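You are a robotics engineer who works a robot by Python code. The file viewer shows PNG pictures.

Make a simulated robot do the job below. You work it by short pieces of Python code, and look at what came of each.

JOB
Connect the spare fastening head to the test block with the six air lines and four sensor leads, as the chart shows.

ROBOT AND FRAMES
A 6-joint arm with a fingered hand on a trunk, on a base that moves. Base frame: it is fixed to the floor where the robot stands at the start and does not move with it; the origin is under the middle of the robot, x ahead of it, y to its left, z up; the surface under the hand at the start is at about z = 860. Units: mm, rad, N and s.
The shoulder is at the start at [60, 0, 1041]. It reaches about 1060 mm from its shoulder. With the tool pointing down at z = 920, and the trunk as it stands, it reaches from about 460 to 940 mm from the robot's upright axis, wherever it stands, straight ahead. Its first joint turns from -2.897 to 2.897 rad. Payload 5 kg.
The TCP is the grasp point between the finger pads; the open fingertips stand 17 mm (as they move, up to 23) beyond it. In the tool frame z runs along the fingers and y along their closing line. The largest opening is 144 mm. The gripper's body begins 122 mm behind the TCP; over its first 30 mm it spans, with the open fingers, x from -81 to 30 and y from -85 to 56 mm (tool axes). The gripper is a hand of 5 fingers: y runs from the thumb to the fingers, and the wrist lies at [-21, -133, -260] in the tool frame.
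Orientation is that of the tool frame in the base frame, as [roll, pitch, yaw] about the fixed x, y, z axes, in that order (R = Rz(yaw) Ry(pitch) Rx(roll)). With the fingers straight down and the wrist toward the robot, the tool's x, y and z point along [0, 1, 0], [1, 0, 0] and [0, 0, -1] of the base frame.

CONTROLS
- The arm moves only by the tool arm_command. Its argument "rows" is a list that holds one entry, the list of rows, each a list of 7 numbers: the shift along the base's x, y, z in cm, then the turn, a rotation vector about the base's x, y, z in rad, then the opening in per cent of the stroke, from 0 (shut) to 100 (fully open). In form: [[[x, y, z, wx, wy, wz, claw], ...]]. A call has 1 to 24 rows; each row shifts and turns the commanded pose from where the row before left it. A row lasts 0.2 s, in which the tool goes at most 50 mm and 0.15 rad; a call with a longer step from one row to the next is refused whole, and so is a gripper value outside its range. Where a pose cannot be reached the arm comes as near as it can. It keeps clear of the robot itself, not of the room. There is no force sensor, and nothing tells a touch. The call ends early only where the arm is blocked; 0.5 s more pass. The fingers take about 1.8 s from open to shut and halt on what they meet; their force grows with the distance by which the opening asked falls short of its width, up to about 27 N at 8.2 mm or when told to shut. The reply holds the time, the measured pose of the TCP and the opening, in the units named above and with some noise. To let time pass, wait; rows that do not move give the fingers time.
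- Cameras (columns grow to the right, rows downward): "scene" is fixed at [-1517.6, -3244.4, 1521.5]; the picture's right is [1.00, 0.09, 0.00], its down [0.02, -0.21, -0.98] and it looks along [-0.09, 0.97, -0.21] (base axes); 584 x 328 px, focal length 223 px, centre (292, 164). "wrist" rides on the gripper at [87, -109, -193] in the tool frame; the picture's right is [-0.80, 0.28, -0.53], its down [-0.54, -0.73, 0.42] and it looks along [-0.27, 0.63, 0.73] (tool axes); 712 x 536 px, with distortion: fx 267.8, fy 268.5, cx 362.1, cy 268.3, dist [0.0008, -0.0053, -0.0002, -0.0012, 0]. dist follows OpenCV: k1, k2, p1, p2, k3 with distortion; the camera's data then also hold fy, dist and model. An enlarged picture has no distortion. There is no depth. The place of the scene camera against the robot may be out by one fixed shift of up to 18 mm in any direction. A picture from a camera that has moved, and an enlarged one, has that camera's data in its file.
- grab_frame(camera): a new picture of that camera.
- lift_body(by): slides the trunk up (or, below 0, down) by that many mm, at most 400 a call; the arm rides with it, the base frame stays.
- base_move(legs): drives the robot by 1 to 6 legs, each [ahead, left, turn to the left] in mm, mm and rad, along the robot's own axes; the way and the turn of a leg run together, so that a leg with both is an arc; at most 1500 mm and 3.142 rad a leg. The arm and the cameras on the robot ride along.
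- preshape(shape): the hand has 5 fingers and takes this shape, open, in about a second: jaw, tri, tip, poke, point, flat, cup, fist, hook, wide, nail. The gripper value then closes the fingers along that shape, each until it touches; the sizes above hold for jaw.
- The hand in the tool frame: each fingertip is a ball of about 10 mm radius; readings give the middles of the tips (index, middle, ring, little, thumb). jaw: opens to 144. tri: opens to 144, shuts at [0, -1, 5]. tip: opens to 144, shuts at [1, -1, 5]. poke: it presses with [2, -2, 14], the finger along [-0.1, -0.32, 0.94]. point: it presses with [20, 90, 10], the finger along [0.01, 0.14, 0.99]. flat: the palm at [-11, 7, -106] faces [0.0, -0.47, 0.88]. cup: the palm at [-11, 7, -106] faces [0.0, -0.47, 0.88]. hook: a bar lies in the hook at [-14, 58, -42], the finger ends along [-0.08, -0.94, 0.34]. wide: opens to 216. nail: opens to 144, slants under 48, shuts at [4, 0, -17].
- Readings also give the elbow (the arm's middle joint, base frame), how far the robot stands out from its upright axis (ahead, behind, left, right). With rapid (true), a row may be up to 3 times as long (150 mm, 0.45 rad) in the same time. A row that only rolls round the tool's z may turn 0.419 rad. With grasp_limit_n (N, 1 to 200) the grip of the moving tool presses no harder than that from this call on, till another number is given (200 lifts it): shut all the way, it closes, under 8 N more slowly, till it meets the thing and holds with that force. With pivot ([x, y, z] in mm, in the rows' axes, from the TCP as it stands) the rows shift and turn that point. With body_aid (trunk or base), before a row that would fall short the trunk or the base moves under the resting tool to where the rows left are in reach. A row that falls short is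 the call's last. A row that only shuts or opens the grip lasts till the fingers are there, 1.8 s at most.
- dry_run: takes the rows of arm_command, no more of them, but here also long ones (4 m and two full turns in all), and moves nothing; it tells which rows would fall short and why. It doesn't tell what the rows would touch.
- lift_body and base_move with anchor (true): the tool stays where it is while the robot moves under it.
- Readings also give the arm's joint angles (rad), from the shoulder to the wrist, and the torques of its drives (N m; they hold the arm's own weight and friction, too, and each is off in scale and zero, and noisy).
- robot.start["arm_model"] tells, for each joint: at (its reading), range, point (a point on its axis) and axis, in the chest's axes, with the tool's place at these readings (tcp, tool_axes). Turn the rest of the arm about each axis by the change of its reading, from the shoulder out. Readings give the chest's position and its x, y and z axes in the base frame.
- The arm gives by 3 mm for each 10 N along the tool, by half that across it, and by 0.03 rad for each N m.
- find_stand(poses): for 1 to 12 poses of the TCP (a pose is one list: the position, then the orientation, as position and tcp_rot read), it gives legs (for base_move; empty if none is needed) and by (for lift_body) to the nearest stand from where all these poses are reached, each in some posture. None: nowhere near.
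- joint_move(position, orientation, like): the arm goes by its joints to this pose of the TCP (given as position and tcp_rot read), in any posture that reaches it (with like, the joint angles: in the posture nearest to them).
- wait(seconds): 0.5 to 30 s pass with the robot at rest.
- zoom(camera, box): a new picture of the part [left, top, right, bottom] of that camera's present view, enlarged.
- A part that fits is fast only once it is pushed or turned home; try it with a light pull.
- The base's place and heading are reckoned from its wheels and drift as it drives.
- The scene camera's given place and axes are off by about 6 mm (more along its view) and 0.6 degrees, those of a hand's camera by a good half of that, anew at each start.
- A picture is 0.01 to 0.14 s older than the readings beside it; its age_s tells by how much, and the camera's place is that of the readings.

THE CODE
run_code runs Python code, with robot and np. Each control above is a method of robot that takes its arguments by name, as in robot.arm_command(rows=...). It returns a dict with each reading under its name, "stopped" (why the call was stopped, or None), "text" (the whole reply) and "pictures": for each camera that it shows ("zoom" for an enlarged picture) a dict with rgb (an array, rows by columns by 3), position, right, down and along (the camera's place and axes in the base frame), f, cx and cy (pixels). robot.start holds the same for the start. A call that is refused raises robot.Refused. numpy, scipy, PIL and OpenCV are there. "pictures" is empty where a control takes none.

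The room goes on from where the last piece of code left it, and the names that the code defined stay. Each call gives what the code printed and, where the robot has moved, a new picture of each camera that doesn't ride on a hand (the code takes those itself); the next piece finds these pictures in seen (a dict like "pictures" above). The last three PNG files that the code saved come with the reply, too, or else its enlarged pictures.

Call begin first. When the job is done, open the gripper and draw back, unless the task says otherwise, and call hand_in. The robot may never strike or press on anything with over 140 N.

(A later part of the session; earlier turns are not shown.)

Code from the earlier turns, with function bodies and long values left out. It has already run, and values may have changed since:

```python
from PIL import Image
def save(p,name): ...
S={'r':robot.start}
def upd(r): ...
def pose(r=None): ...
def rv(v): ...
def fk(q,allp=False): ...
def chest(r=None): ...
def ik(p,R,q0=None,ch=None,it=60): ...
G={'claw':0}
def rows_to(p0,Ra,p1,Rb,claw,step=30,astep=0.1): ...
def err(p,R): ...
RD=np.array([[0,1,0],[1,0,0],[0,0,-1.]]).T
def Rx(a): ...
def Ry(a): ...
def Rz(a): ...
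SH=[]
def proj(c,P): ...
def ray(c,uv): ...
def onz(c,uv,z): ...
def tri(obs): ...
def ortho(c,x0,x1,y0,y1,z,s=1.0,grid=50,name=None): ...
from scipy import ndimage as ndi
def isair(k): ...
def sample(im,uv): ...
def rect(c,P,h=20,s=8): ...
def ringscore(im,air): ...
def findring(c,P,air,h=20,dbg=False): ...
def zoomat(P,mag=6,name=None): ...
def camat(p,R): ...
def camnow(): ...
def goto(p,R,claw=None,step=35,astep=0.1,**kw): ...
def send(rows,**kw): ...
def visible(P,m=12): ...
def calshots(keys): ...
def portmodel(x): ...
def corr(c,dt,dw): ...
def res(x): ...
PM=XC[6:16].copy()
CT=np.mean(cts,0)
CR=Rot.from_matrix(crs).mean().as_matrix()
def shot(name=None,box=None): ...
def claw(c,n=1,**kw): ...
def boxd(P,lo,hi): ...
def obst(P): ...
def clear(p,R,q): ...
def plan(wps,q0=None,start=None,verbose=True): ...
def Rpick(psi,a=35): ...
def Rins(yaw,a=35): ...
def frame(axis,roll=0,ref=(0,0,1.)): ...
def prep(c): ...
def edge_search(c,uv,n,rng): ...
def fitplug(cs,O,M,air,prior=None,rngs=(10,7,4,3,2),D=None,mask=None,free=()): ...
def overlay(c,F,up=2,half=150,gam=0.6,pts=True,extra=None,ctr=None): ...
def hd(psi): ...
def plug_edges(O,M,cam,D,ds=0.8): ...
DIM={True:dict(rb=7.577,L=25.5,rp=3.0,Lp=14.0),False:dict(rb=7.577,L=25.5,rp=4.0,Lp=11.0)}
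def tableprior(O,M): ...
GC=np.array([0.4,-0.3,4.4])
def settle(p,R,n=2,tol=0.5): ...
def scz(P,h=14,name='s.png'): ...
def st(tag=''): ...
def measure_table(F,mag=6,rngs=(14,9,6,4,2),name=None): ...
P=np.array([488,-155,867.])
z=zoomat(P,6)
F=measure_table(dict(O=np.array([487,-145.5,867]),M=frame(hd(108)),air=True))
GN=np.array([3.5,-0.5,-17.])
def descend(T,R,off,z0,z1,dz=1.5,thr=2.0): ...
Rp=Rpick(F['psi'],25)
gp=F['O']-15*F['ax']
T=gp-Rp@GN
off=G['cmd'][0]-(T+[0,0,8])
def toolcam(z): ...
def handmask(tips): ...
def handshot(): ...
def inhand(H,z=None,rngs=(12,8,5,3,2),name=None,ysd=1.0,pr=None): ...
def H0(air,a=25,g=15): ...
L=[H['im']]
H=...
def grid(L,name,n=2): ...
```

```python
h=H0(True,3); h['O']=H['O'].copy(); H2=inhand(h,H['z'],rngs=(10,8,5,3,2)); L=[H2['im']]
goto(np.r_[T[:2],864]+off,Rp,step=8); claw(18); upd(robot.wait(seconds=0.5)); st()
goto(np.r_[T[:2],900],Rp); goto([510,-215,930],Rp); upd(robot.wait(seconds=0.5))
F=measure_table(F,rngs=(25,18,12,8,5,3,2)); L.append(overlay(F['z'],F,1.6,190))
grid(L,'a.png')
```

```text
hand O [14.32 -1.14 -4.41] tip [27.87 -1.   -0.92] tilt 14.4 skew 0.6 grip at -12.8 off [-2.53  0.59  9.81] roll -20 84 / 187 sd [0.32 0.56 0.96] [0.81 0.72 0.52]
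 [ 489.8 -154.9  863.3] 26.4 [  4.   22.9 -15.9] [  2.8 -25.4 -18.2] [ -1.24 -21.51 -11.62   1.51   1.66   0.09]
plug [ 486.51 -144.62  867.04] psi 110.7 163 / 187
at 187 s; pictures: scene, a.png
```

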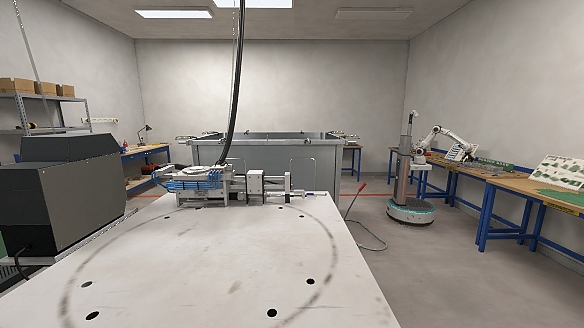

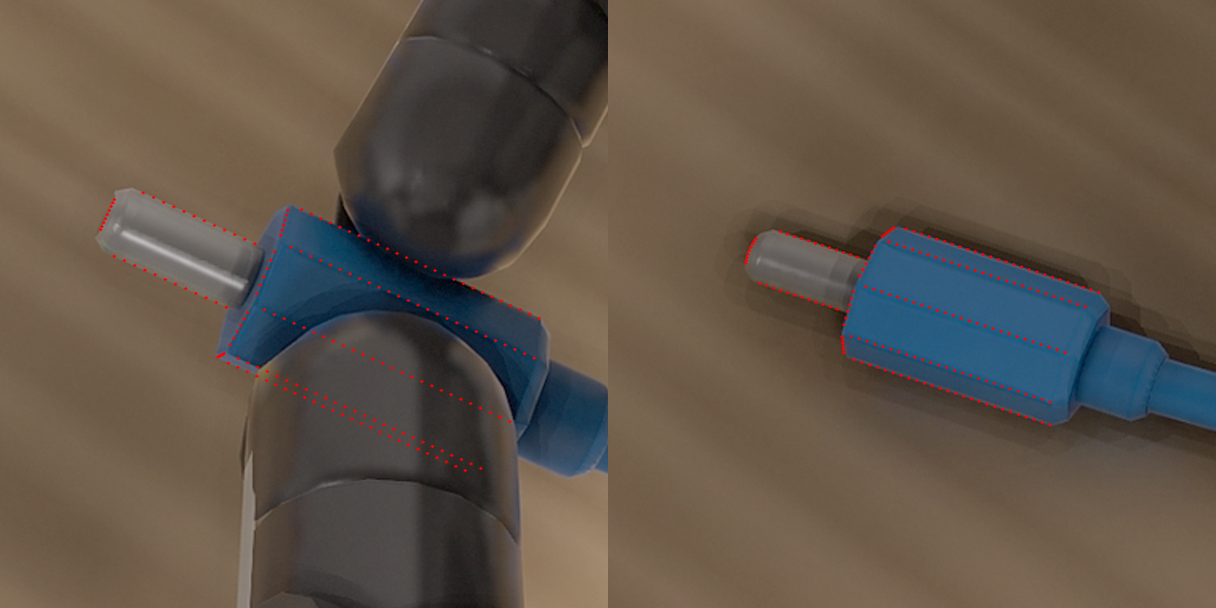

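```python
_pe=plug_edges
def plug_edges(O,M,cam,D,ds=0.8):
    P,T,Gp=_pe(O,M,cam,D); P=list(P);T=list(T);Gp=list(Gp)
    e=M.T@(cam-O); rb=D['rb']; da=np.pi/4; Z=np.array([0,0,1.])
    th=np.arctan2(e[1],e[0]); rho=np.hypot(e[0],e[1])
    if e[2]>0.03*rho:
        side=np.array([-np.sin(th),np.cos(th),0])
        for k in range(8):
            a=rb*np.array([np.cos((k-.5)*da),np.sin((k-.5)*da),0]); b=rb*np.array([np.cos((k+.5)*da),np.sin((k+.5)*da),0]); N=(a+b)
            if (e-a)@N<=0:
                for t in np.linspace(.15,.85,6):
                    p=a+(b-a)*t
                    if abs(p@side)>D['rp']+0.4: P.append(p); T.append((b-a)/np.linalg.norm(b-a)); Gp.append(5)
    for s in (1,-1):
        v=4.5*np.array([np.cos(th+s*np.pi/2*0.987),np.sin(th+s*np.pi/2*0.987),0])
        for zz in np.linspace(-29.5,-32.5,4): P.append(v+zz*Z); T.append(Z); Gp.append(6)
    return np.array(P),np.array(T),np.array(Gp)
def pick_nail(F,a=25,g=15,force=5,op=18,press=2.0,verbose=False,dy=0):
    Rp=Rpick(F['psi'],a); gp=F['O']-g*F['ax']; T=gp-Rp@(GN+[0,dy,0]); zc=855.5+(a-25)*0.27; T[2]=zc
    claw(op,grasp_limit_n=force)
    goto(T+[0,0,40],Rp); goto(T+[0,0,17],Rp,step=12); upd(robot.wait(seconds=0.5))
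    # correct by the plug seen from close
    e=err(T+[0,0,17],Rp); off=G['cmd'][0]-(T+[0,0,17])-0.6*e[:3]
    goto(T+off+[0,0,4],Rp,step=5); upd(robot.wait(seconds=0.5)); st('above')
    t0=S['r']['joint torques']
    goto(T+off+[0,0,-press],Rp,step=3); upd(robot.wait(seconds=0.5)); st('down')
    claw(0,grasp_limit_n=force); upd(robot.wait(seconds=0.5)); st('shut')
    goto(T+off+[0,0,22],Rp,step=6); st('lift')
    return Rp,T
Rp,T=pick_nail(F,a=27)
H=inhand(H0(True,26),rngs=(20,14,8,5,3,2)); L=[H['im']]
goto([520,-220,980],Rp,step=20); H=inhand(H); L.append(H['im'])
print(plan([([540,-260,1020],Rz(10)@Rx(-15)@RD),([560,-300,1020],Rz(10)@Rx(-63)@RD)]))
goto([540,-260,1020],Rz(10)@Rx(-15)@RD,step=20); H=inhand(H); L.append(H['im'])
goto([560,-300,1020],Rz(10)@Rx(-63)@RD,step=20); H=inhand(H); L.append(H['im']); st()
grid(L,'a.png'); shot('b.png'); scz([600,-350,960],14);
```

```text
above [ 492.  -154.   858.9] 26.4 [  4.   22.9 -15.9] [  2.8 -25.4 -18.2] [ -1.35 -22.2  -11.48   1.51   1.76   0.09]
down [ 491.9 -153.6  854.4] 26.6 [  3.2  23.3 -16.3] [  2.8 -23.7 -18.3] [ -1.27 -21.46 -10.58   1.34   1.23  -0.05]
shut [ 491.9 -153.5  854.5] 10.2 [  5.5  12.2 -15.9] [  3.6 -17.5 -17.9] [ -1.26 -21.85 -10.82   1.45   1.59   0.  ]
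lift [ 492.2 -153.8  878.8] 6.2 [  5.2  11.6 -15.1] [  3.  -16.6 -17.7] [ -0.97 -22.05 -12.06   1.56   1.79   0.12]
hand O [14.19 -0.99 -2.5 ] tip [27.27 -0.61  2.47] tilt 20.8 skew 1.6 grip at -14.4 off [-3.36  0.61  8.79] roll 21 92 / 195 sd [0.26 0.44 0.77] [0.76 0.82 0.51]
hand O [13.91 -0.23 -2.6 ] tip [26.12  1.72  3.98] tilt 28.3 skew 8.0 grip at -15.3 off [-3.51 -0.36  6.62] roll 24 99 / 195 sd [0.32 0.56 0.97] [0.6  0.72 0.5 ]
wp [ 540. -260. 1020.] q [ 0.61 -0.05  0.    2.02  0.33  0.7  -1.39] err 0.0 jump 0.10 |j6| 0.70 lim 0.55 (133.0, 'table', 'thIP')
wp [ 560. -300. 1020.] q [ 0.31 -0.08  0.    2.37 -2.41  0.55  1.06] err 0.0 jump 0.63 |j6| 0.19 lim 0.20 (140.0, 'table', 'cam')
(False, array([ 0.31, -0.08,  0.  ,  2.37, -2.41,  0.55,  1.06]))
hand O [13.93 -0.26 -1.34] tip [26.38  1.83  4.71] tilt 25.9 skew 8.6 grip at -15.1 off [-4.07 -0.58  8.58] roll 30 54 / 195 sd [0.45 0.76 1.3 ] [1.27 1.04 0.72]
hand O [13.28  0.82  1.76] tip [25.46  3.17  8.24] tilt 28.0 skew 9.7 grip at -16.5 off [-5.3  -0.19 10.03] roll 42 49 / 195 sd [0.54 0.79 1.38] [1.05 1.32 0.83]
 [ 559.7 -298.  1020.2] 4.7 [  5.8  11.9 -14.7] [  2.7 -16.4 -17.1] [ -1.62 -15.18 -15.71  -0.88   2.02   0.33]
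at 202 s; pictures: scene, a.png, b.png, s.png
```

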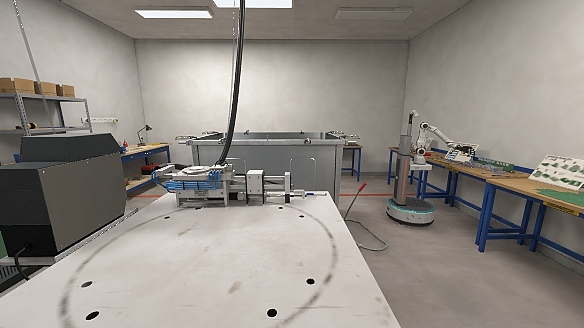

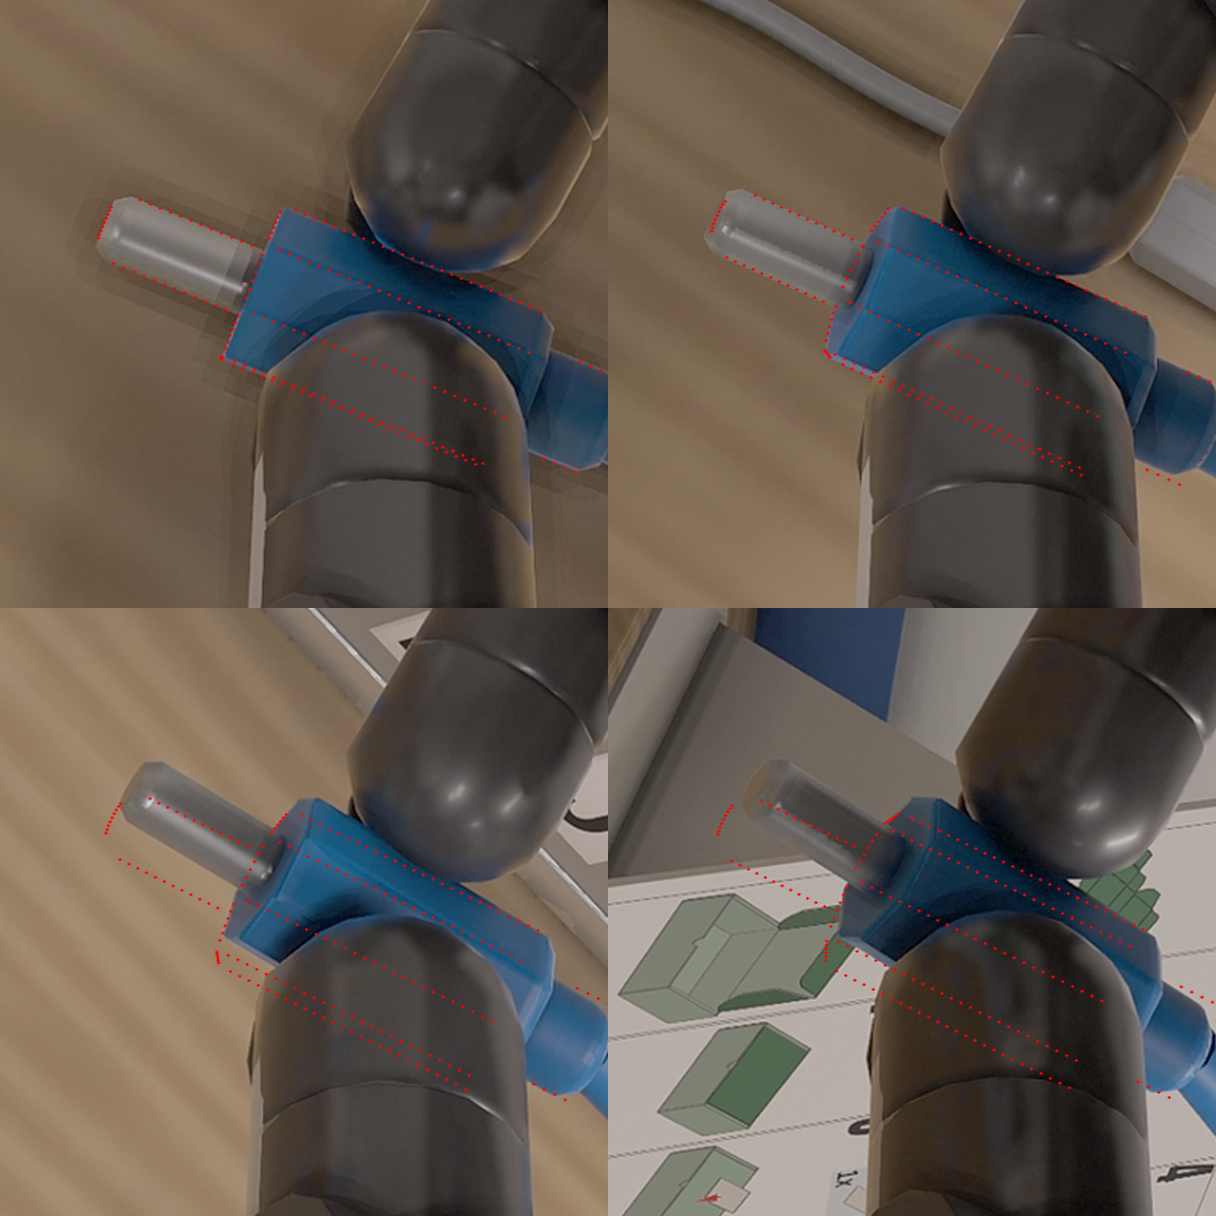

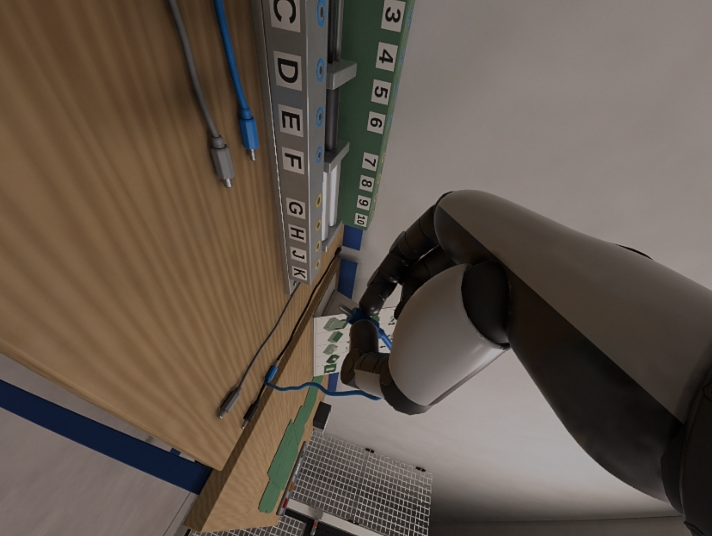

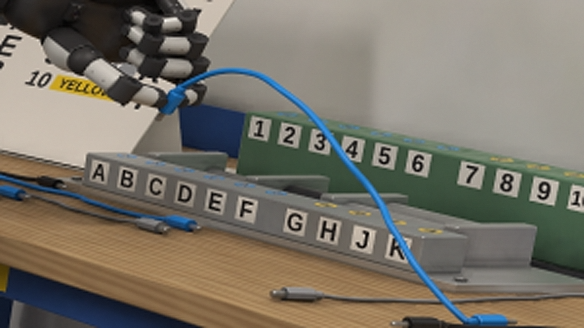

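```python
def run(wps,step=30,force=False,**kw):
    ok,q=plan(wps)
    if not ok and not force: raise RuntimeError('plan not ok')
    for p,R in wps:
        r=goto(p,R,step=step,**kw)
        if G['cmd'] is None: raise RuntimeError('short')
    return r
run([([590,-300,1090],Rz(10)@Rx(-63)@RD),([580,-260,1090],Rz(10)@Rx(-10)@RD),([520,-200,980],Rp),(T+[0,0,30],Rp)])
goto(T+[0,0,9],Rp,step=5); claw(18); goto(T+[0,0,45],Rp); goto([510,-215,930],Rp); upd(robot.wait(seconds=0.5))
P=F['O']-10*F['ax']; z=zoomat(P,4); ortho(z,P[0]-40,P[0]+40,P[1]-55,P[1]+55,867,6,grid=10,name='c.png');
```

```text
wp [ 590. -300. 1090.] q [ 0.28 -0.11  0.    2.2  -1.98  0.46  0.65] err 0.0 jump 0.15 |j6| 0.46 lim 0.25 (159.0, 'head', 'idxmid')
wp [ 580. -260. 1090.] q [ 0.59  0.04  0.    1.73  0.19  0.97 -1.3 ] err 0.0 jump 0.33 |j6| 0.32 lim 0.39 (194.0, 'head', 'idxmid')
wp [ 520. -200.  980.] q [ 0.77  0.35  0.    1.72  0.36  1.54 -1.75] err 0.0 jump 0.07 |j6| 1.03 lim 0.84 (128.0, 'table', 'thIP')
wp [ 490.65 -154.17  886.04] q [ 0.75  0.35  0.    1.97  0.53  1.31 -1.86] err 0.0 jump 0.07 |j6| 1.31 lim 0.59 (34.0, 'table', 'thIP')
at 216 s; pictures: scene, c.png
```

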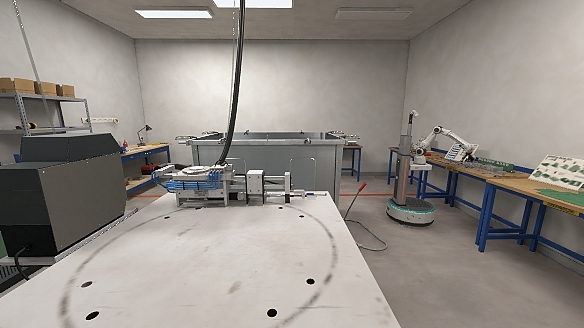

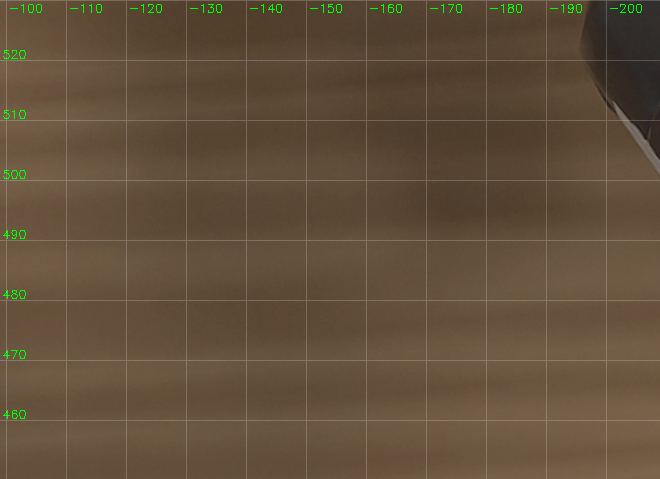

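```python
d=shot('a.png'); scz([600,-400,880],22)
run([([560,-400,1080],Ry(10)@RD)]); d=shot(); ortho(d,400,800,-720,-80,865,1.8,name='c.png');
```

```text
wp [ 560. -400. 1080.] q [ 0.79  0.41  0.    1.23 -0.04  1.39 -1.27] err 0.0 jump 0.08 |j6| 1.39 lim 0.85 (96.0, 'table', 'thIP')
at 218 s; pictures: scene, a.png, s.png, c.png
```

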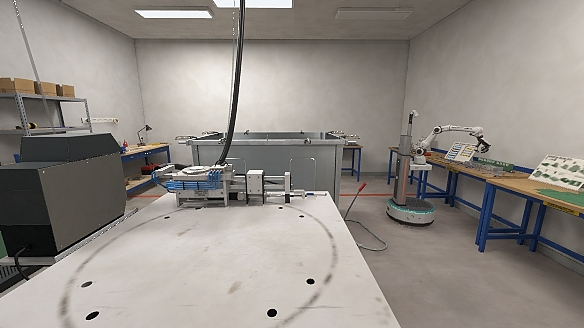

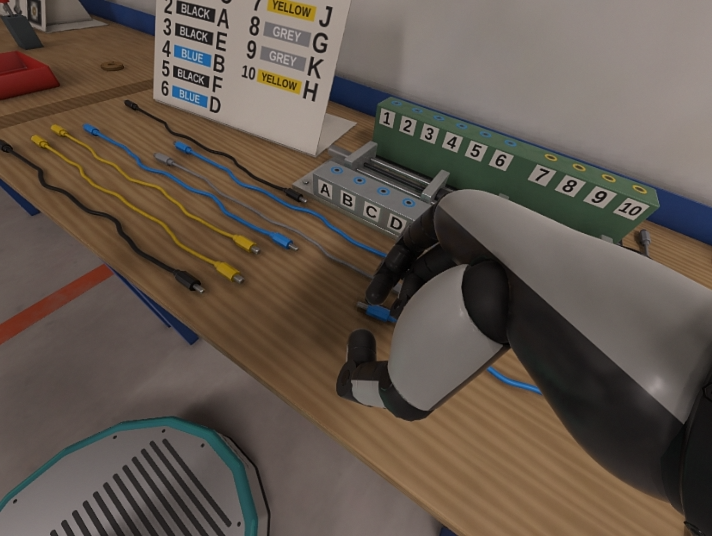

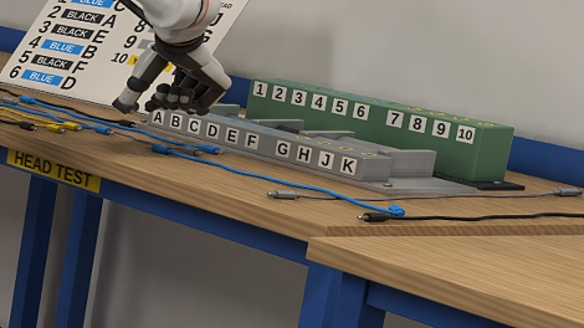

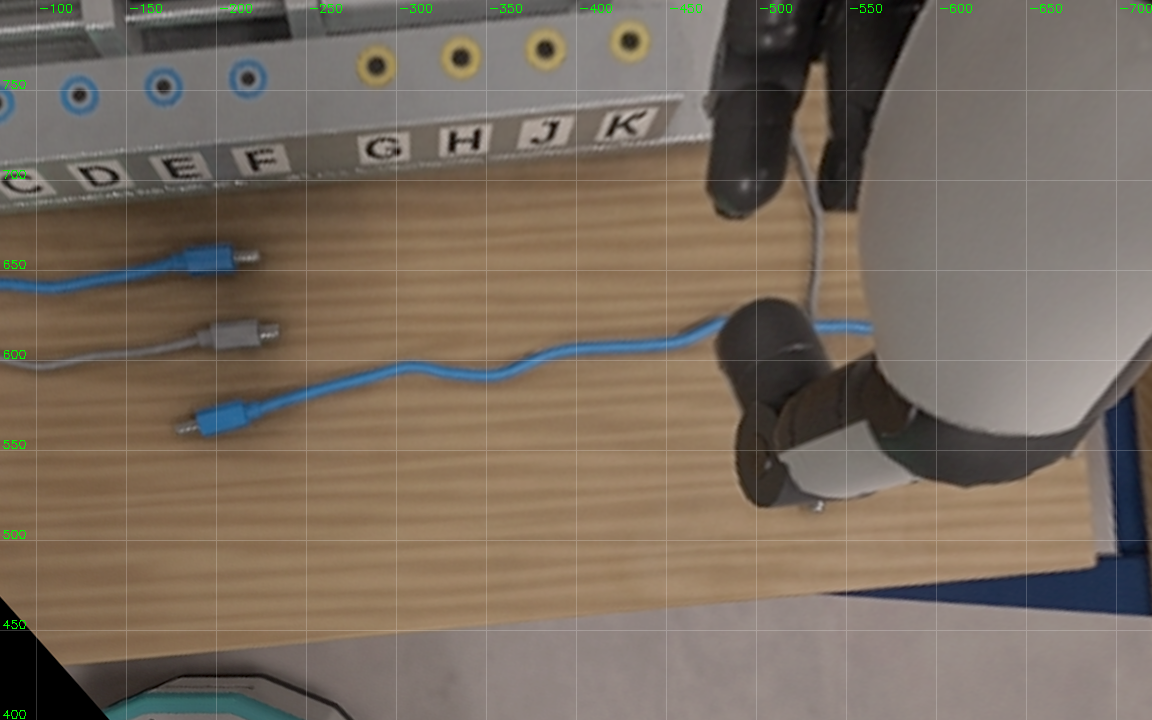

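```python
run([([590,-275,940],Rpick(105,28))]); upd(robot.wait(seconds=0.5))
F=measure_table(dict(O=np.array([564,-191,867]),M=frame(hd(105)),air=True),rngs=(25,18,12,8,5,3,2)); L=[overlay(F['z'],F,1.6,190)]
GE=np.array([3.7,-0.5,-7.2])
def pick_edge(F,a=28,g=14,force=20,op=17,dz=0,lift=20):
    Rp=Rpick(F['psi'],a); gp=F['O']-g*F['ax']; gp[2]=867+dz; T=gp-Rp@GE
    claw(op,grasp_limit_n=force)
    goto(T+[0,0,40],Rp); goto(T+[0,0,14],Rp,step=12); upd(robot.wait(seconds=0.5))
    e=err(T+[0,0,14],Rp); off=G['cmd'][0]-(T+[0,0,14])-0.6*e[:3]
    goto(T+off,Rp,step=4); upd(robot.wait(seconds=0.5)); st('at'); print(err(T,Rp))
    claw(0,n=2,grasp_limit_n=force); upd(robot.wait(seconds=0.5)); st('shut')
    return Rp,T,off
def H0(air,a=28,g=14):
    d=np.array([np.cos(np.radians(a)),0,np.sin(np.radians(a))]); n=np.array([-d[2],0,d[0]])
    return dict(O=GE+[0,-1,0]+g*d,M=frame(d,0,-n),air=air)
Rp,T,off=pick_edge(F)
H=inhand(H0(True),rngs=(20,14,8,5,3,2)); L.append(H['im'])
goto(T+off+[0,0,25],Rp,step=6); st('lift'); H=inhand(H); L.append(H['im'])
goto(T+off+[0,-10,90],Rp,step=10); st('lift'); H=inhand(H); L.append(H['im'])
grid(L,'a.png')
```

```text
wp [ 590. -275.  940.] q [ 0.79  0.62  0.    1.41  0.39  1.52 -1.66] err 0.0 jump 0.08 |j6| 1.40 lim 1.16 (81.0, 'head', 'ringPIP')
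plug [ 564.46 -191.82  867.  ] psi 105.0 168 / 195
at [ 569.6 -204.2  863.4] 23.6 [  3.9  22.1 -15.6] [  2.5 -23.4 -18.1] [ -1.11 -22.27  -9.74   0.56   0.01  -0.13]
[ 1.07  0.9   4.49  0.38 -0.45  0.  ]
shut [ 569.8 -203.9  863.3] 6.0 [  4.8  11.6 -17.3] [  3.4 -16.7 -17. ] [ -0.52 -21.29  -9.67   0.01  -0.16  -0.13]
hand O [15.54 -2.02 -0.16] tip [27.76 -1.32  6.64] tilt 29.1 skew 2.9 grip at -18.2 off [-4.47 -0.88  8.13] roll 14 75 / 195 sd [0.39 0.7  1.24] [0.87 0.69 0.66]
lift [ 568.6 -204.6  884.1] 5.4 [  4.3  13.5 -15.7] [  3.1 -16.9 -18.1] [ -0.72 -26.07 -12.76   1.84   1.67   0.04]
hand O [15.12 -1.15  1.44] tip [27.66 -1.62  7.66] tilt 26.4 skew -1.9 grip at -18.4 off [-5.02  0.67 10.17] roll 6 125 / 195 sd [0.24 0.42 0.75] [0.59 0.61 0.44]
lift [ 568.2 -215.5  949.4] 5.6 [  3.7  12.8 -16.1] [  2.5 -16.1 -17.2] [ -2.01 -25.6  -14.41   2.01   1.58   0.12]
hand O [15.9  -0.96  0.86] tip [29.04 -1.23  5.7 ] tilt 20.2 skew -1.1 grip at -18.1 off [-4.14  0.54 11.27] roll 1 112 / 195 sd [0.24 0.41 0.73] [0.58 0.67 0.44]
at 231 s; pictures: scene, a.png
```

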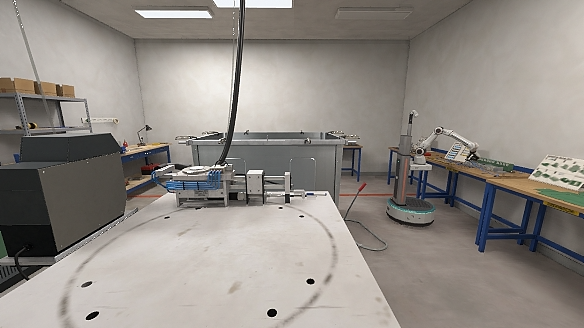

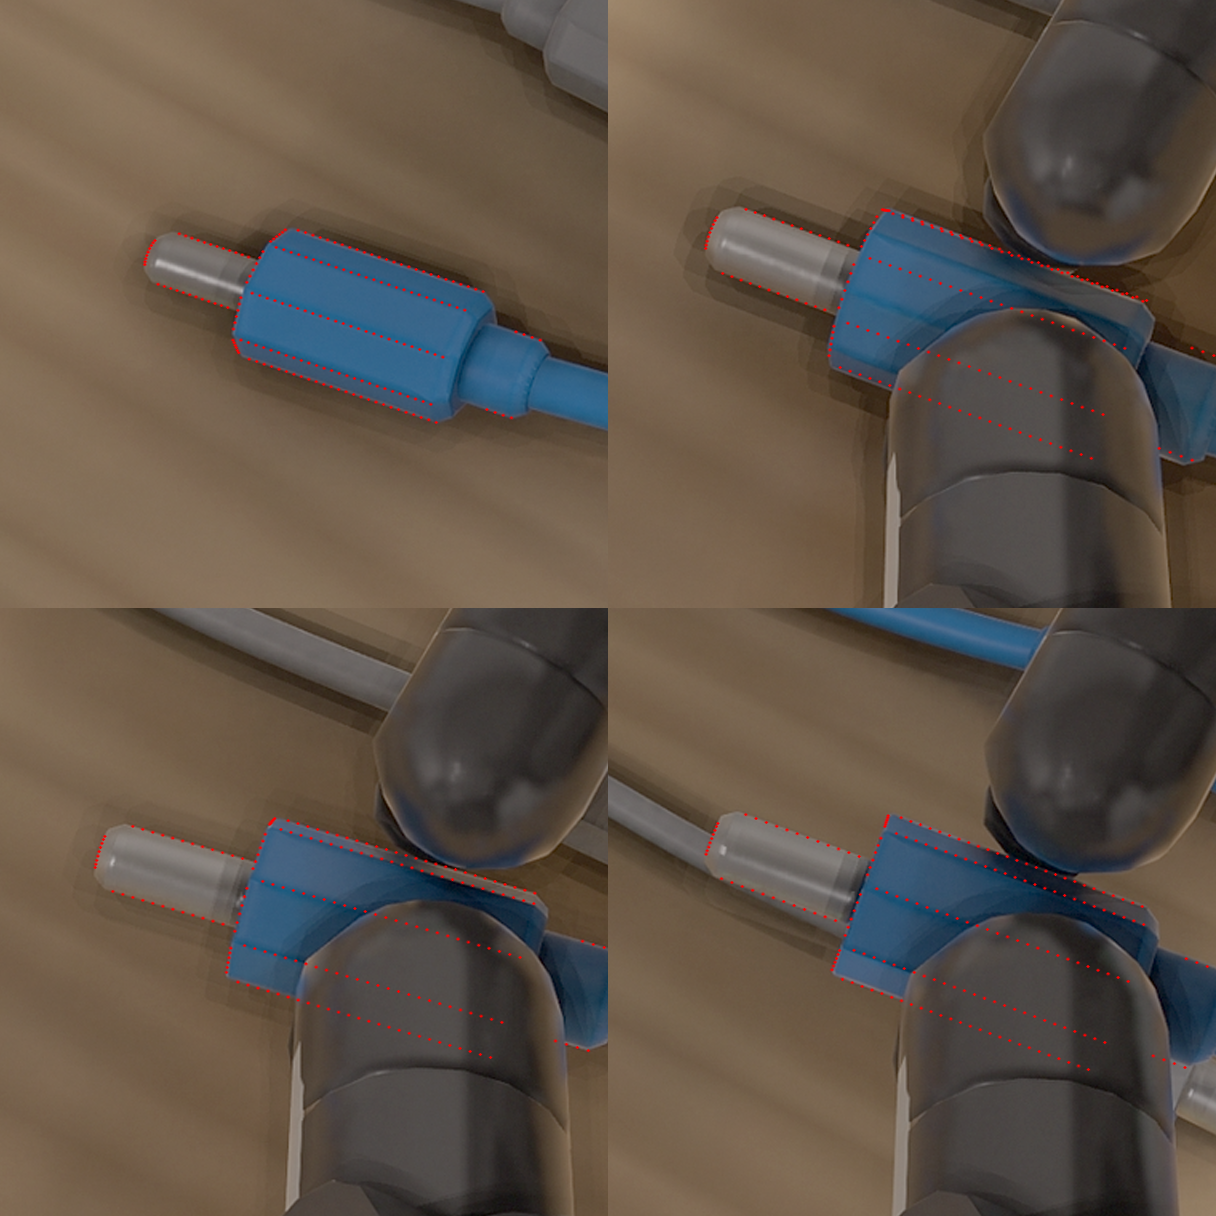

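```python
Rq=Rpick(120,15)
run([([500,-215,930],Rq)],step=15); upd(robot.wait(seconds=0.5)); st()
d=shot('a.png'); ortho(d,380,560,-330,-60,860,4,grid=20,name='c.png');
H=inhand(H,name='b.png')
```

```text
wp [ 500. -215.  930.] q [ 0.77  0.31  0.    1.83  0.37  1.38 -1.97] err 0.0 jump 0.08 |j6| 1.38 lim 0.73 (80.0, 'table', 'thIP')
 [ 501.2 -213.2  930.3] 5.8 [  5.3  11.5 -15.7] [  3.1 -17.7 -17.1] [ -1.41 -21.94 -13.8    1.73   1.46   0.17]
hand O [15.69 -1.21 -0.04] tip [28.08 -0.    6.37] tilt 27.4 skew 4.9 grip at -17.8 off [-4.24 -0.14  8.21] roll 9 53 / 195 sd [0.42 0.76 1.3 ] [0.92 0.99 0.74]
at 233 s; pictures: scene, a.png, c.png, b.png
```

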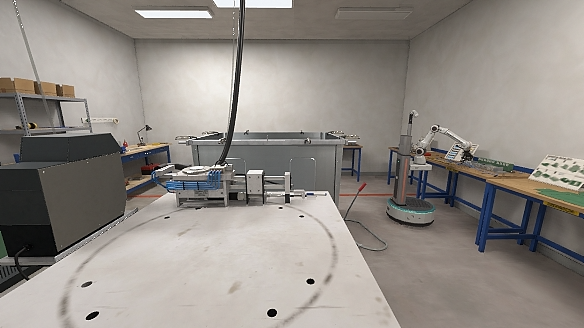

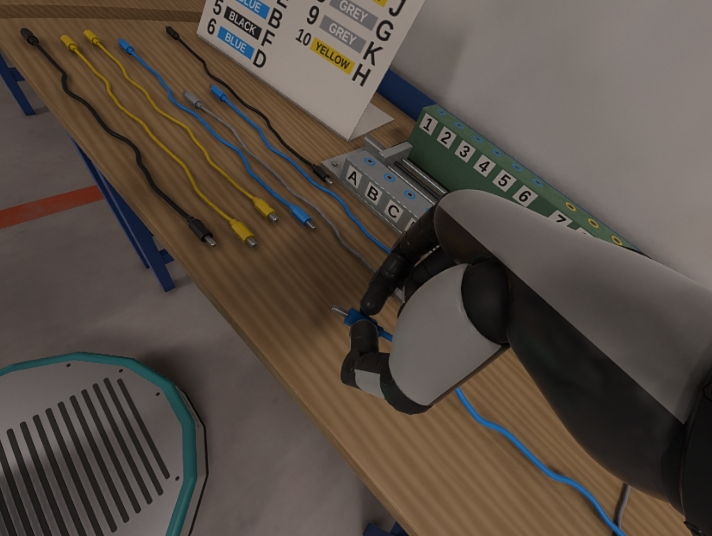

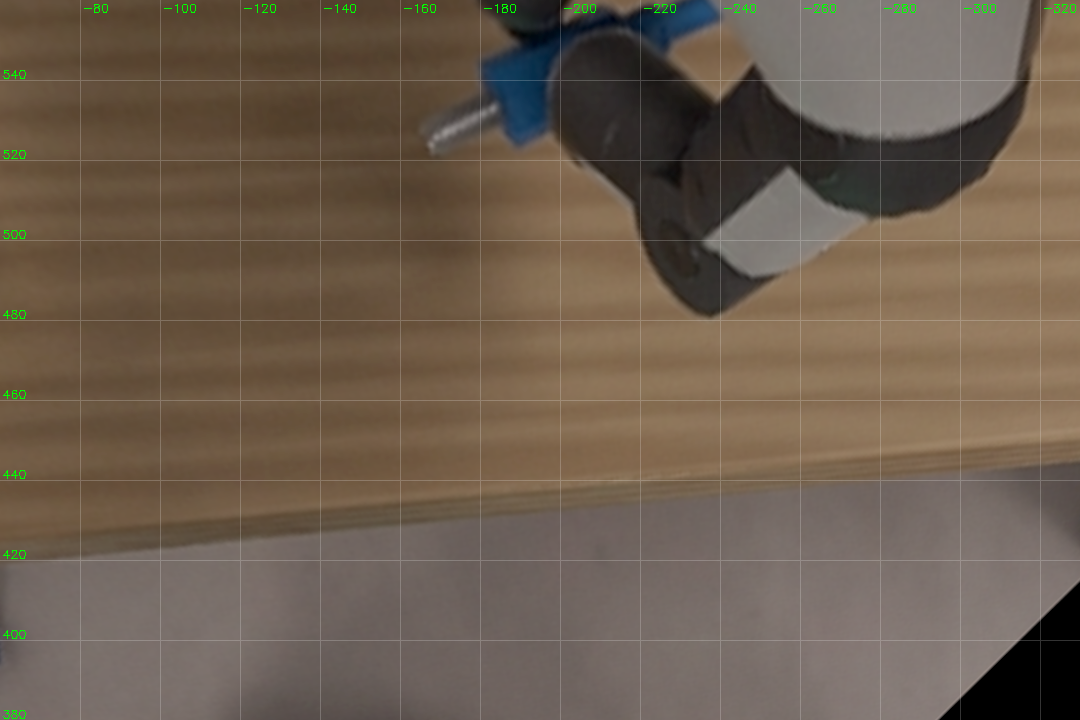

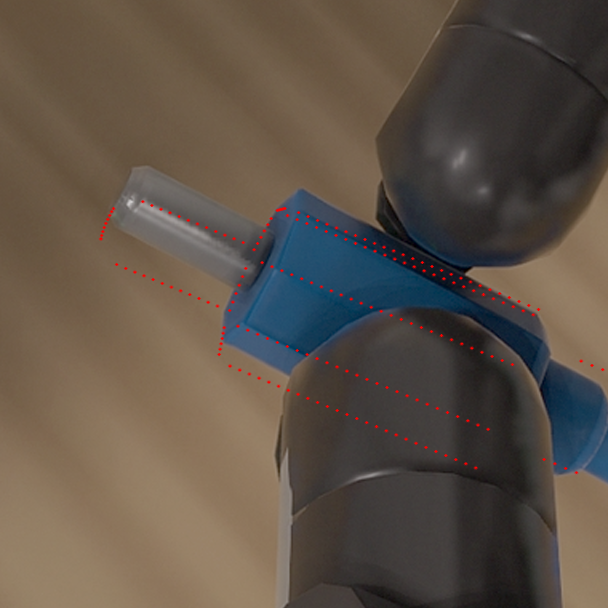

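```python
def edgex(y): return 419-0.095*y
Rq=Rpick(122,15)
run([([430,-218,895],Rq),([412,-218,862],Rq)],step=12); upd(robot.wait(seconds=0.5)); st()
claw(20); upd(robot.wait(seconds=0.5))
goto([412,-218,900],Rq,step=10)
run([([445,-270,930],Rq)]); upd(robot.wait(seconds=0.5))
P=np.array([410,-212,862.]); z1=zoomat(P,4,'a.png')
shot('b.png'); scz([480,-330,870],16);
```

```text
wp [ 430. -218.  895.] q [ 0.87  0.27  0.    1.99  0.36  1.37 -2.14] err 0.0 jump 0.06 |j6| 1.37 lim 0.57 (55.0, 'table', 'thIP')
wp [ 412. -218.  862.] q [ 0.9   0.3   0.    2.05  0.4   1.31 -2.21] err 0.0 jump 0.06 |j6| 1.31 lim 0.51 (26.0, 'table', 'idxmid')
 [ 412.9 -215.7  863.1] 5.8 [  5.3  11.5 -15.7] [  3.1 -17.7 -17.1] [ -1.5  -20.28 -11.33   1.34   1.75   0.21]
wp [ 445. -270.  930.] q [ 0.92  0.34  0.    1.79  0.26  1.52 -2.13] err 0.0 jump 0.12 |j6| 1.45 lim 0.65 (74.0, 'table', 'thIP')
at 241 s; pictures: scene, a.png, b.png, s.png
```

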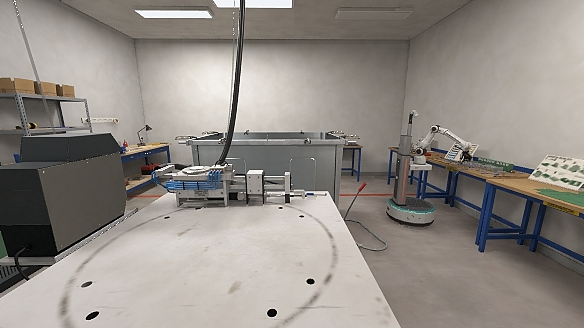

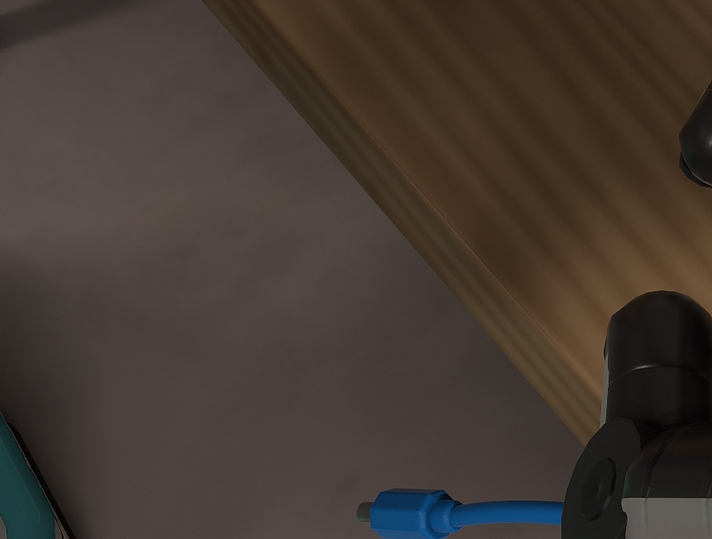

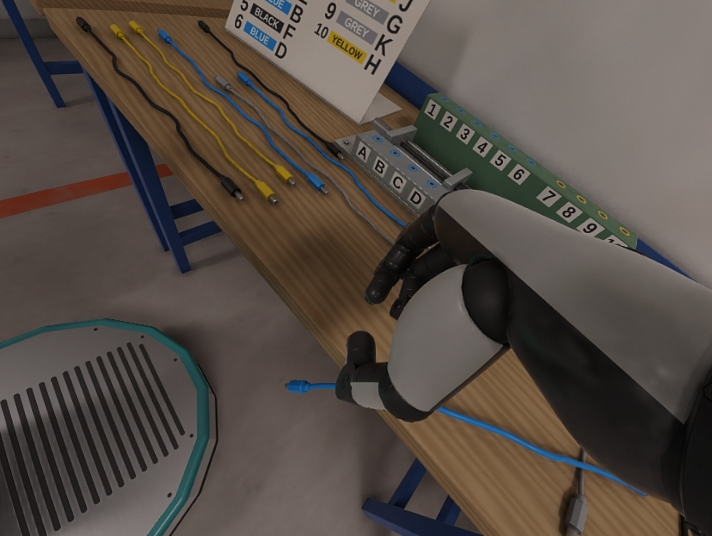

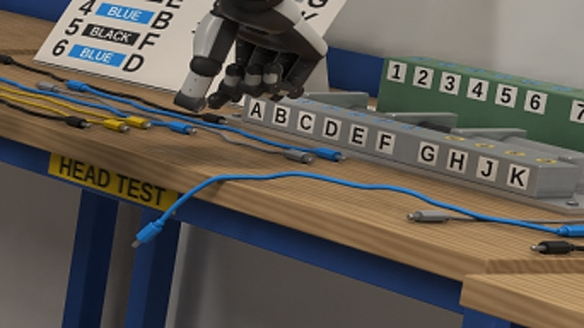

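```python
d1=SH[-1]; z1=shot(None,[297-59,386-45,297+60,386+44])
upd(robot.preshape(shape='tip')); claw(22)
run([([400,-370,930],Rpick(130,25))]); upd(robot.wait(seconds=0.5)); d2=shot('a.png')
def bluecen(c,uv0,r=25):
    im=c['rgb'].astype(int); m=(im[...,2]>im[...,0]+40); m=ndi.binary_opening(m,np.ones((7,7))); yy,xx=np.nonzero(m); k=np.hypot(xx-uv0[0],yy-uv0[1])<r; return np.array([xx[k].mean(),yy[k].mean()])
for zz in [780,800,820,840]: P=onz(d1,(297,386),zz); print(P,proj(d2,P))
```

```text
wp [ 400. -370.  930.] q [ 1.05  0.67  0.    1.33 -0.12  2.04 -2.38] err 0.0 jump 0.14 |j6| 1.64 lim 0.62 (85.0, 'table', 'ringPIP')
[ 405.68 -260.35  780.  ] [310.53 312.39]
[ 401.74 -262.45  800.  ] [308.6  307.81]
[ 397.8  -264.55  820.  ] [306.48 302.78]
[ 393.86 -266.65  840.  ] [304.14 297.21]
at 247 s; pictures: scene, a.png
```

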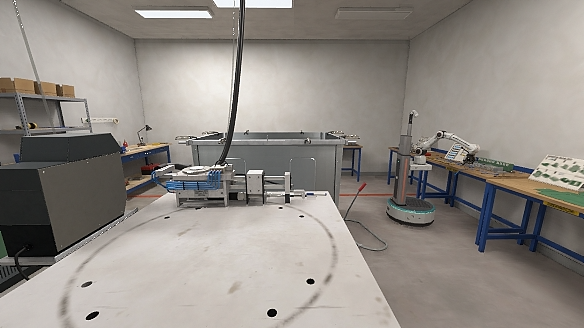

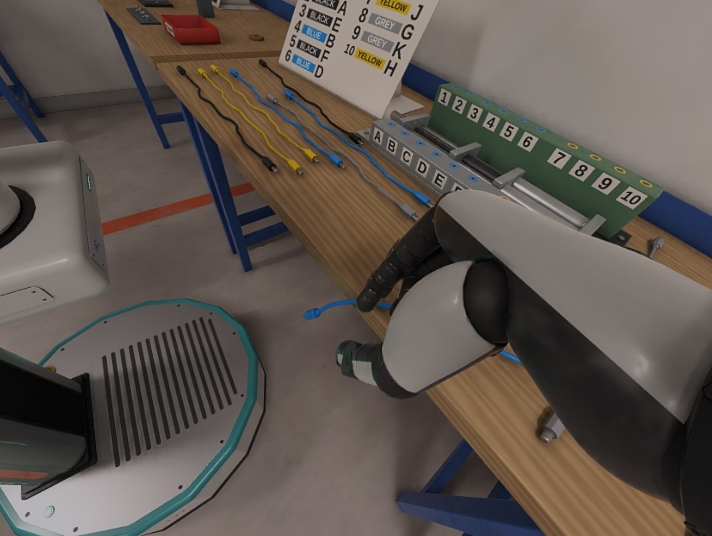

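```python
P,e=tri([(d1,(297,386)),(d2,(312,314))]); print(P,e)
run([([400,-290,900],Rpick(130,-5))]); upd(robot.wait(seconds=0.5)); d3=shot('a.png'); z3=zoomat(P,6,'b.png')
print(proj(d3,P)); save(z1,'c.png')
```

```text
[ 407.95 -259.48  771.25] [0.5403709700307918, 0.5403709700308846]
wp [ 400. -290.  900.] q [ 1.    0.16  0.    2.08  0.42  1.25 -2.52] err 0.0 jump 0.14 |j6| 1.25 lim 0.48 (63.0, 'table', 'idxmid')
[294.69 325.47]
at 249 s; pictures: scene, a.png, b.png, c.png
```

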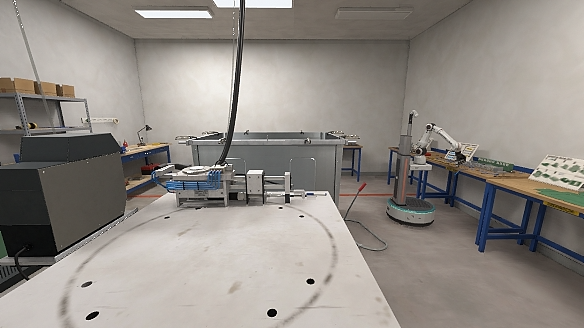

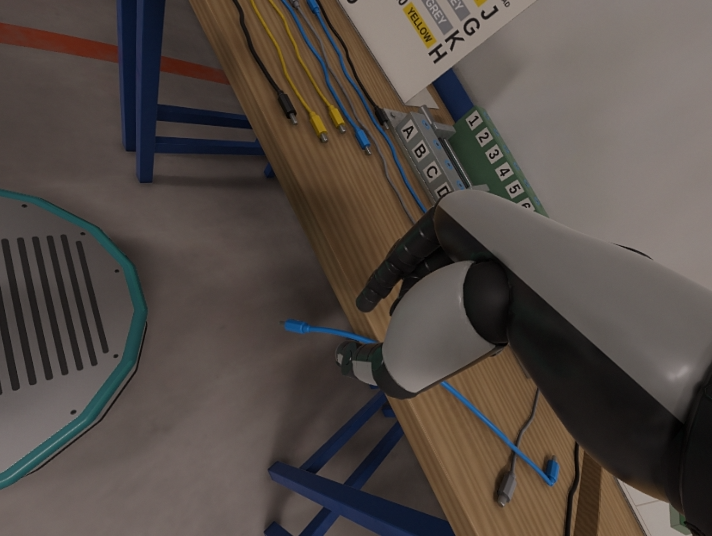

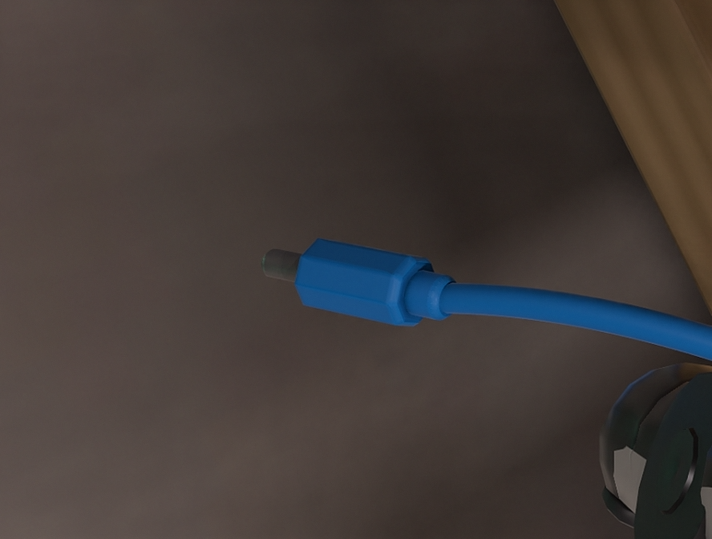

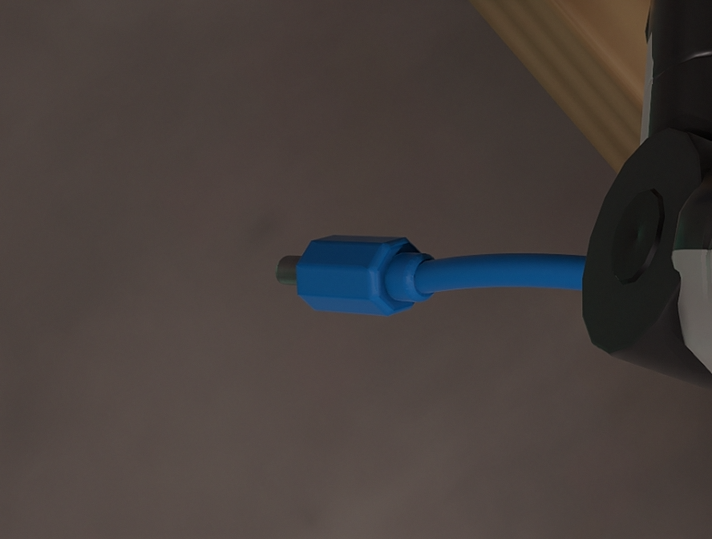

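```python
Pt,e1=tri([(z3,(270,263)),(z1,(288,270))]); Pr,e2=tri([(z3,(447,298)),(z1,(424,277))]); print(Pt,Pr,e1,e2,np.linalg.norm(Pt-Pr))
def multifit(cs,O,ax,air,rolls=(0,15,30),prior=None,rngs=(10,7,5,3,2),mask=None,ref=(0,0,1.)):
    best=None
    for ro in rolls:
        f_=fitplug(cs,O,frame(ax,ro,ref),air,prior,rngs=rngs,mask=mask)
        if best is None or f_['inl']>best['inl']: best=f_
    return best
ax=(Pt-Pr)/np.linalg.norm(Pt-Pr)
F=multifit([z1,z3],(Pt+Pr)/2+11*ax,ax,True); print(F['O'],F['M'][:,2],F['inl'],F['n'],F['sd'])
grid([overlay(z1,F,2,130),overlay(z3,F,2,130)],'a.png')
HS=np.array([[0,22,5,9.5],[0,-22,4,11],[8,45,-35,12],[12,45,-85,14],[0,-38,-25,14],[5,-55,-80,22],[-18,48,-42,11],[-43,36,-50,12],[-65,22,-64,12],[-64,22,-115,16],[-25,10,-130,42],[-20,-40,-165,45],[87,-109,-193,25],[-21,-133,-260,60]],float)
def Rgrasp(d,a,phi):
    d=np.array(d,float); y=np.cross(d,[0,0,1.]); y/=np.linalg.norm(y); y=rv(d*np.radians(phi))@y
    n=np.cross(d,y); ca,sa=np.cos(np.radians(a)),np.sin(np.radians(a))
    return np.array([ca*d-sa*n,y,sa*d+ca*n]).T
print(Rgrasp(hd(95),35,0)-Rpick(95,35))
d=F['M'][:,2]; gp=F['O']-15*d
_ob=obst
def obst(P):
    o=_ob(P); an=PM[3]; u=np.array([np.sin(an),-np.cos(an),0]); v=np.array([np.cos(an),np.sin(an),0])
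    D=P-np.array([PM[0],PM[1],0]); Q=np.stack([D@u,D@v,P[:,2]],-1)
    o['table']=np.minimum(boxd(Q,[-1500,-284,825],[1500,370,860]),boxd(Q,[-1500,-262,740],[1500,370,830]))
    c,Rc=chest(); o['self']=boxd((P-c)@Rc,[-200,-120,-400],[185,120,-290]); return o
for a in (35,45,55):
    for phi in (-80,-60,-40,-20,0):
        R=Rgrasp(d,a,phi); T=gp-R@GC; q,e=ik(T,R); print(a,phi,q,round(e,1),clear(T,R,q)[:2])
```

```text
[ 400.31 -248.69  751.57] [ 413.88 -270.93  792.51] [0.006336285480470423, 0.006336285480476747] [0.06631730443254603, 0.06631730443252223] 48.53480493355266
[ 404.02 -255.03  763.83] [-0.33  0.49 -0.81] 291 358 [0.08 0.04 0.24 0.   0.01 0.01]
[[-0. -0. -0.]
 [-0.  0. -0.]
 [-0.  0.  0.]]
35 -80 [ 1.07  1.03  0.    1.43 -0.21  2.58 -3.  ] 413.0 [(20.0, 'table', 'litPIP'), (224.0, 'self', 'idxmid')]
35 -60 [ 1.15  0.83  0.    1.76  0.23  2.03 -3.  ] 276.9 [(14.0, 'table', 'litPIP'), (223.0, 'self', 'idxmcp')]
35 -40 [ 1.16  0.62  0.    2.03  0.56  1.6  -3.  ] 187.3 [(6.0, 'table', 'litPIP'), (225.0, 'self', 'cam')]
35 -20 [ 1.1   0.41  0.    2.26  0.87  1.19 -3.  ] 108.6 [(-7.0, 'table', 'ringPIP'), (192.0, 'self', 'cam')]
35 0 [ 0.94  0.23  0.    2.42  1.19  0.75 -3.  ] 20.7 [(-12.0, 'table', 'ringPIP'), (182.0, 'self', 'cam')]
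45 -80 [ 1.02  1.03  0.    1.38 -0.29  2.57 -3.  ] 376.1 [(5.0, 'table', 'litPIP'), (230.0, 'self', 'idxmid')]
45 -60 [ 1.09  0.85  0.    1.67  0.13  2.05 -3.  ] 231.5 [(-2.0, 'table', 'litPIP'), (234.0, 'self', 'idxmid')]
45 -40 [ 1.11  0.66  0.    1.92  0.42  1.64 -3.  ] 128.6 [(-10.0, 'table', 'litPIP'), (243.0, 'self', 'idxmid')]
45 -20 [ 1.07  0.47  0.    2.13  0.68  1.25 -3.  ] 33.0 [(-12.0, 'table', 'ringPIP'), (226.0, 'self', 'cam')]
45 0 [ 0.95  0.3   0.    2.28  0.89  0.85 -2.74] 0.0 [(-12.0, 'table', 'ringPIP'), (217.0, 'self', 'cam')]
55 -80 [ 0.96  1.04  0.    1.31 -0.4   2.61 -3.  ] 348.6 [(-9.0, 'table', 'litPIP'), (233.0, 'head', 'J6b')]
55 -60 [ 1.03  0.89  0.    1.57  0.01  2.12 -3.  ] 193.9 [(-12.0, 'table', 'litPIP'), (240.0, 'head', 'litPIP')]
55 -40 [ 1.06  0.72  0.    1.8   0.28  1.73 -3.  ] 79.3 [(-12.0, 'table', 'ringPIP'), (234.0, 'head', 'litPIP')]
55 -20 [ 1.03  0.54  0.    1.99  0.5   1.36 -2.91] 0.0 [(-12.0, 'table', 'ringPIP'), (232.0, 'head', 'litPIP')]
55 0 [ 0.95  0.39  0.    2.14  0.65  1.   -2.52] 0.0 [(-12.0, 'table', 'ringPIP'), (227.0, 'head', 'litMCP')]
at 249 s; pictures: a.png
```

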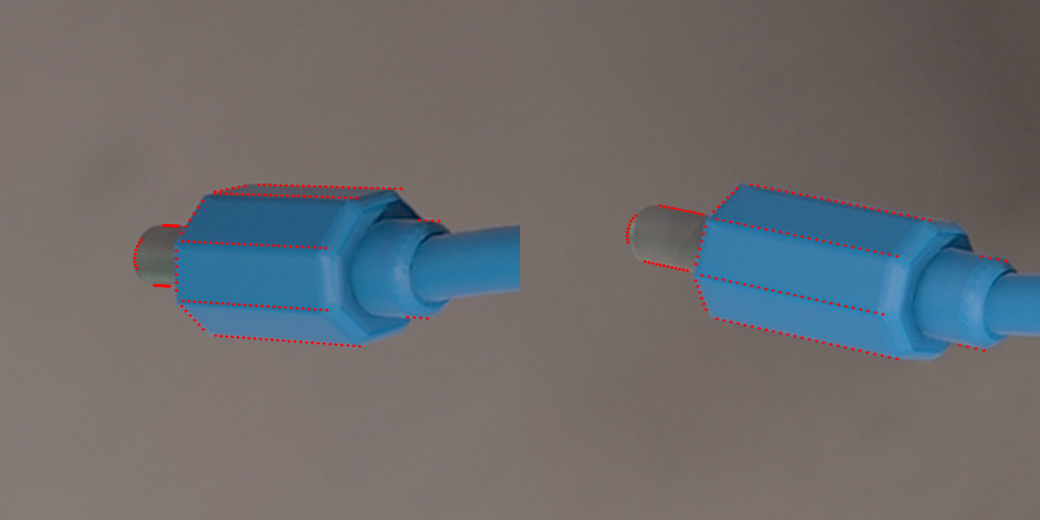

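```python
rs=np.random.RandomState(0)
def ikall(p,R,ch=None,n=14):
    sols=[]
    for i in range(n):
        q0=np.array([np.arctan2(-p[1],p[0]),0.4,0,1.7,rs.uniform(-2.8,2.8),rs.uniform(-2,2),rs.uniform(-3,3)])
        q,e=ik(p,R,q0,ch=ch,it=40)
        if e<0.5 and not any(np.abs(q-s).max()<0.1 for s in sols): sols.append(q)
    return sols
for a in (25,35,45):
    for phi in (-135,-110,-90,-67,-45):
        R=Rgrasp(d,a,phi); T=gp-R@GC
        for q in ikall(T,R): print(a,phi,q,clear(T,R,q)[:2])
```

```text
25 -67 [ 1.21  0.96  0.    1.72 -1.47 -2.17  0.42] [(33.0, 'table', 'litPIP'), (209.0, 'self', 'idxmcp')]
25 -67 [1.21 0.96 0.   1.72 0.16 2.17 2.06] [(33.0, 'table', 'litPIP'), (209.0, 'self', 'idxmcp')]
25 -45 [ 1.23  0.69  0.    2.06 -1.54 -1.69  0.24] [(21.0, 'table', 'ringPIP'), (208.0, 'self', 'cam')]
25 -45 [1.23 0.69 0.   2.06 0.58 1.69 2.36] [(21.0, 'table', 'ringPIP'), (208.0, 'self', 'cam')]
35 -67 [ 1.15  0.94  0.    1.66 -1.54 -2.16  0.59] [(16.0, 'table', 'litPIP'), (223.0, 'self', 'idxmcp')]
35 -67 [1.15 0.94 0.   1.66 0.09 2.16 2.22] [(16.0, 'table', 'litPIP'), (223.0, 'self', 'idxmcp')]
35 -45 [1.17 0.69 0.   1.97 0.47 1.69 2.58] [(8.0, 'table', 'litPIP'), (226.0, 'self', 'idxmcp')]
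35 -45 [ 1.17  0.69  0.    1.97 -1.64 -1.69  0.47] [(8.0, 'table', 'litPIP'), (226.0, 'self', 'idxmcp')]
45 -67 [ 1.09  0.94  0.    1.58 -1.6  -2.19  0.76] [(0.0, 'table', 'litPIP'), (232.0, 'self', 'idxmid')]
45 -67 [ 1.09  0.94  0.    1.58 -0.    2.19  2.37] [(0.0, 'table', 'litPIP'), (232.0, 'self', 'idxmid')]
45 -45 [1.12 0.72 0.   1.86 0.35 1.74 2.77] [(-8.0, 'table', 'litPIP'), (240.0, 'self', 'idxmid')]
45 -45 [ 1.12  0.72  0.    1.86 -1.72 -1.74  0.7 ] [(-8.0, 'table', 'litPIP'), (240.0, 'self', 'idxmid')]
at 249 s; pictures: none, as the robot has not moved
```

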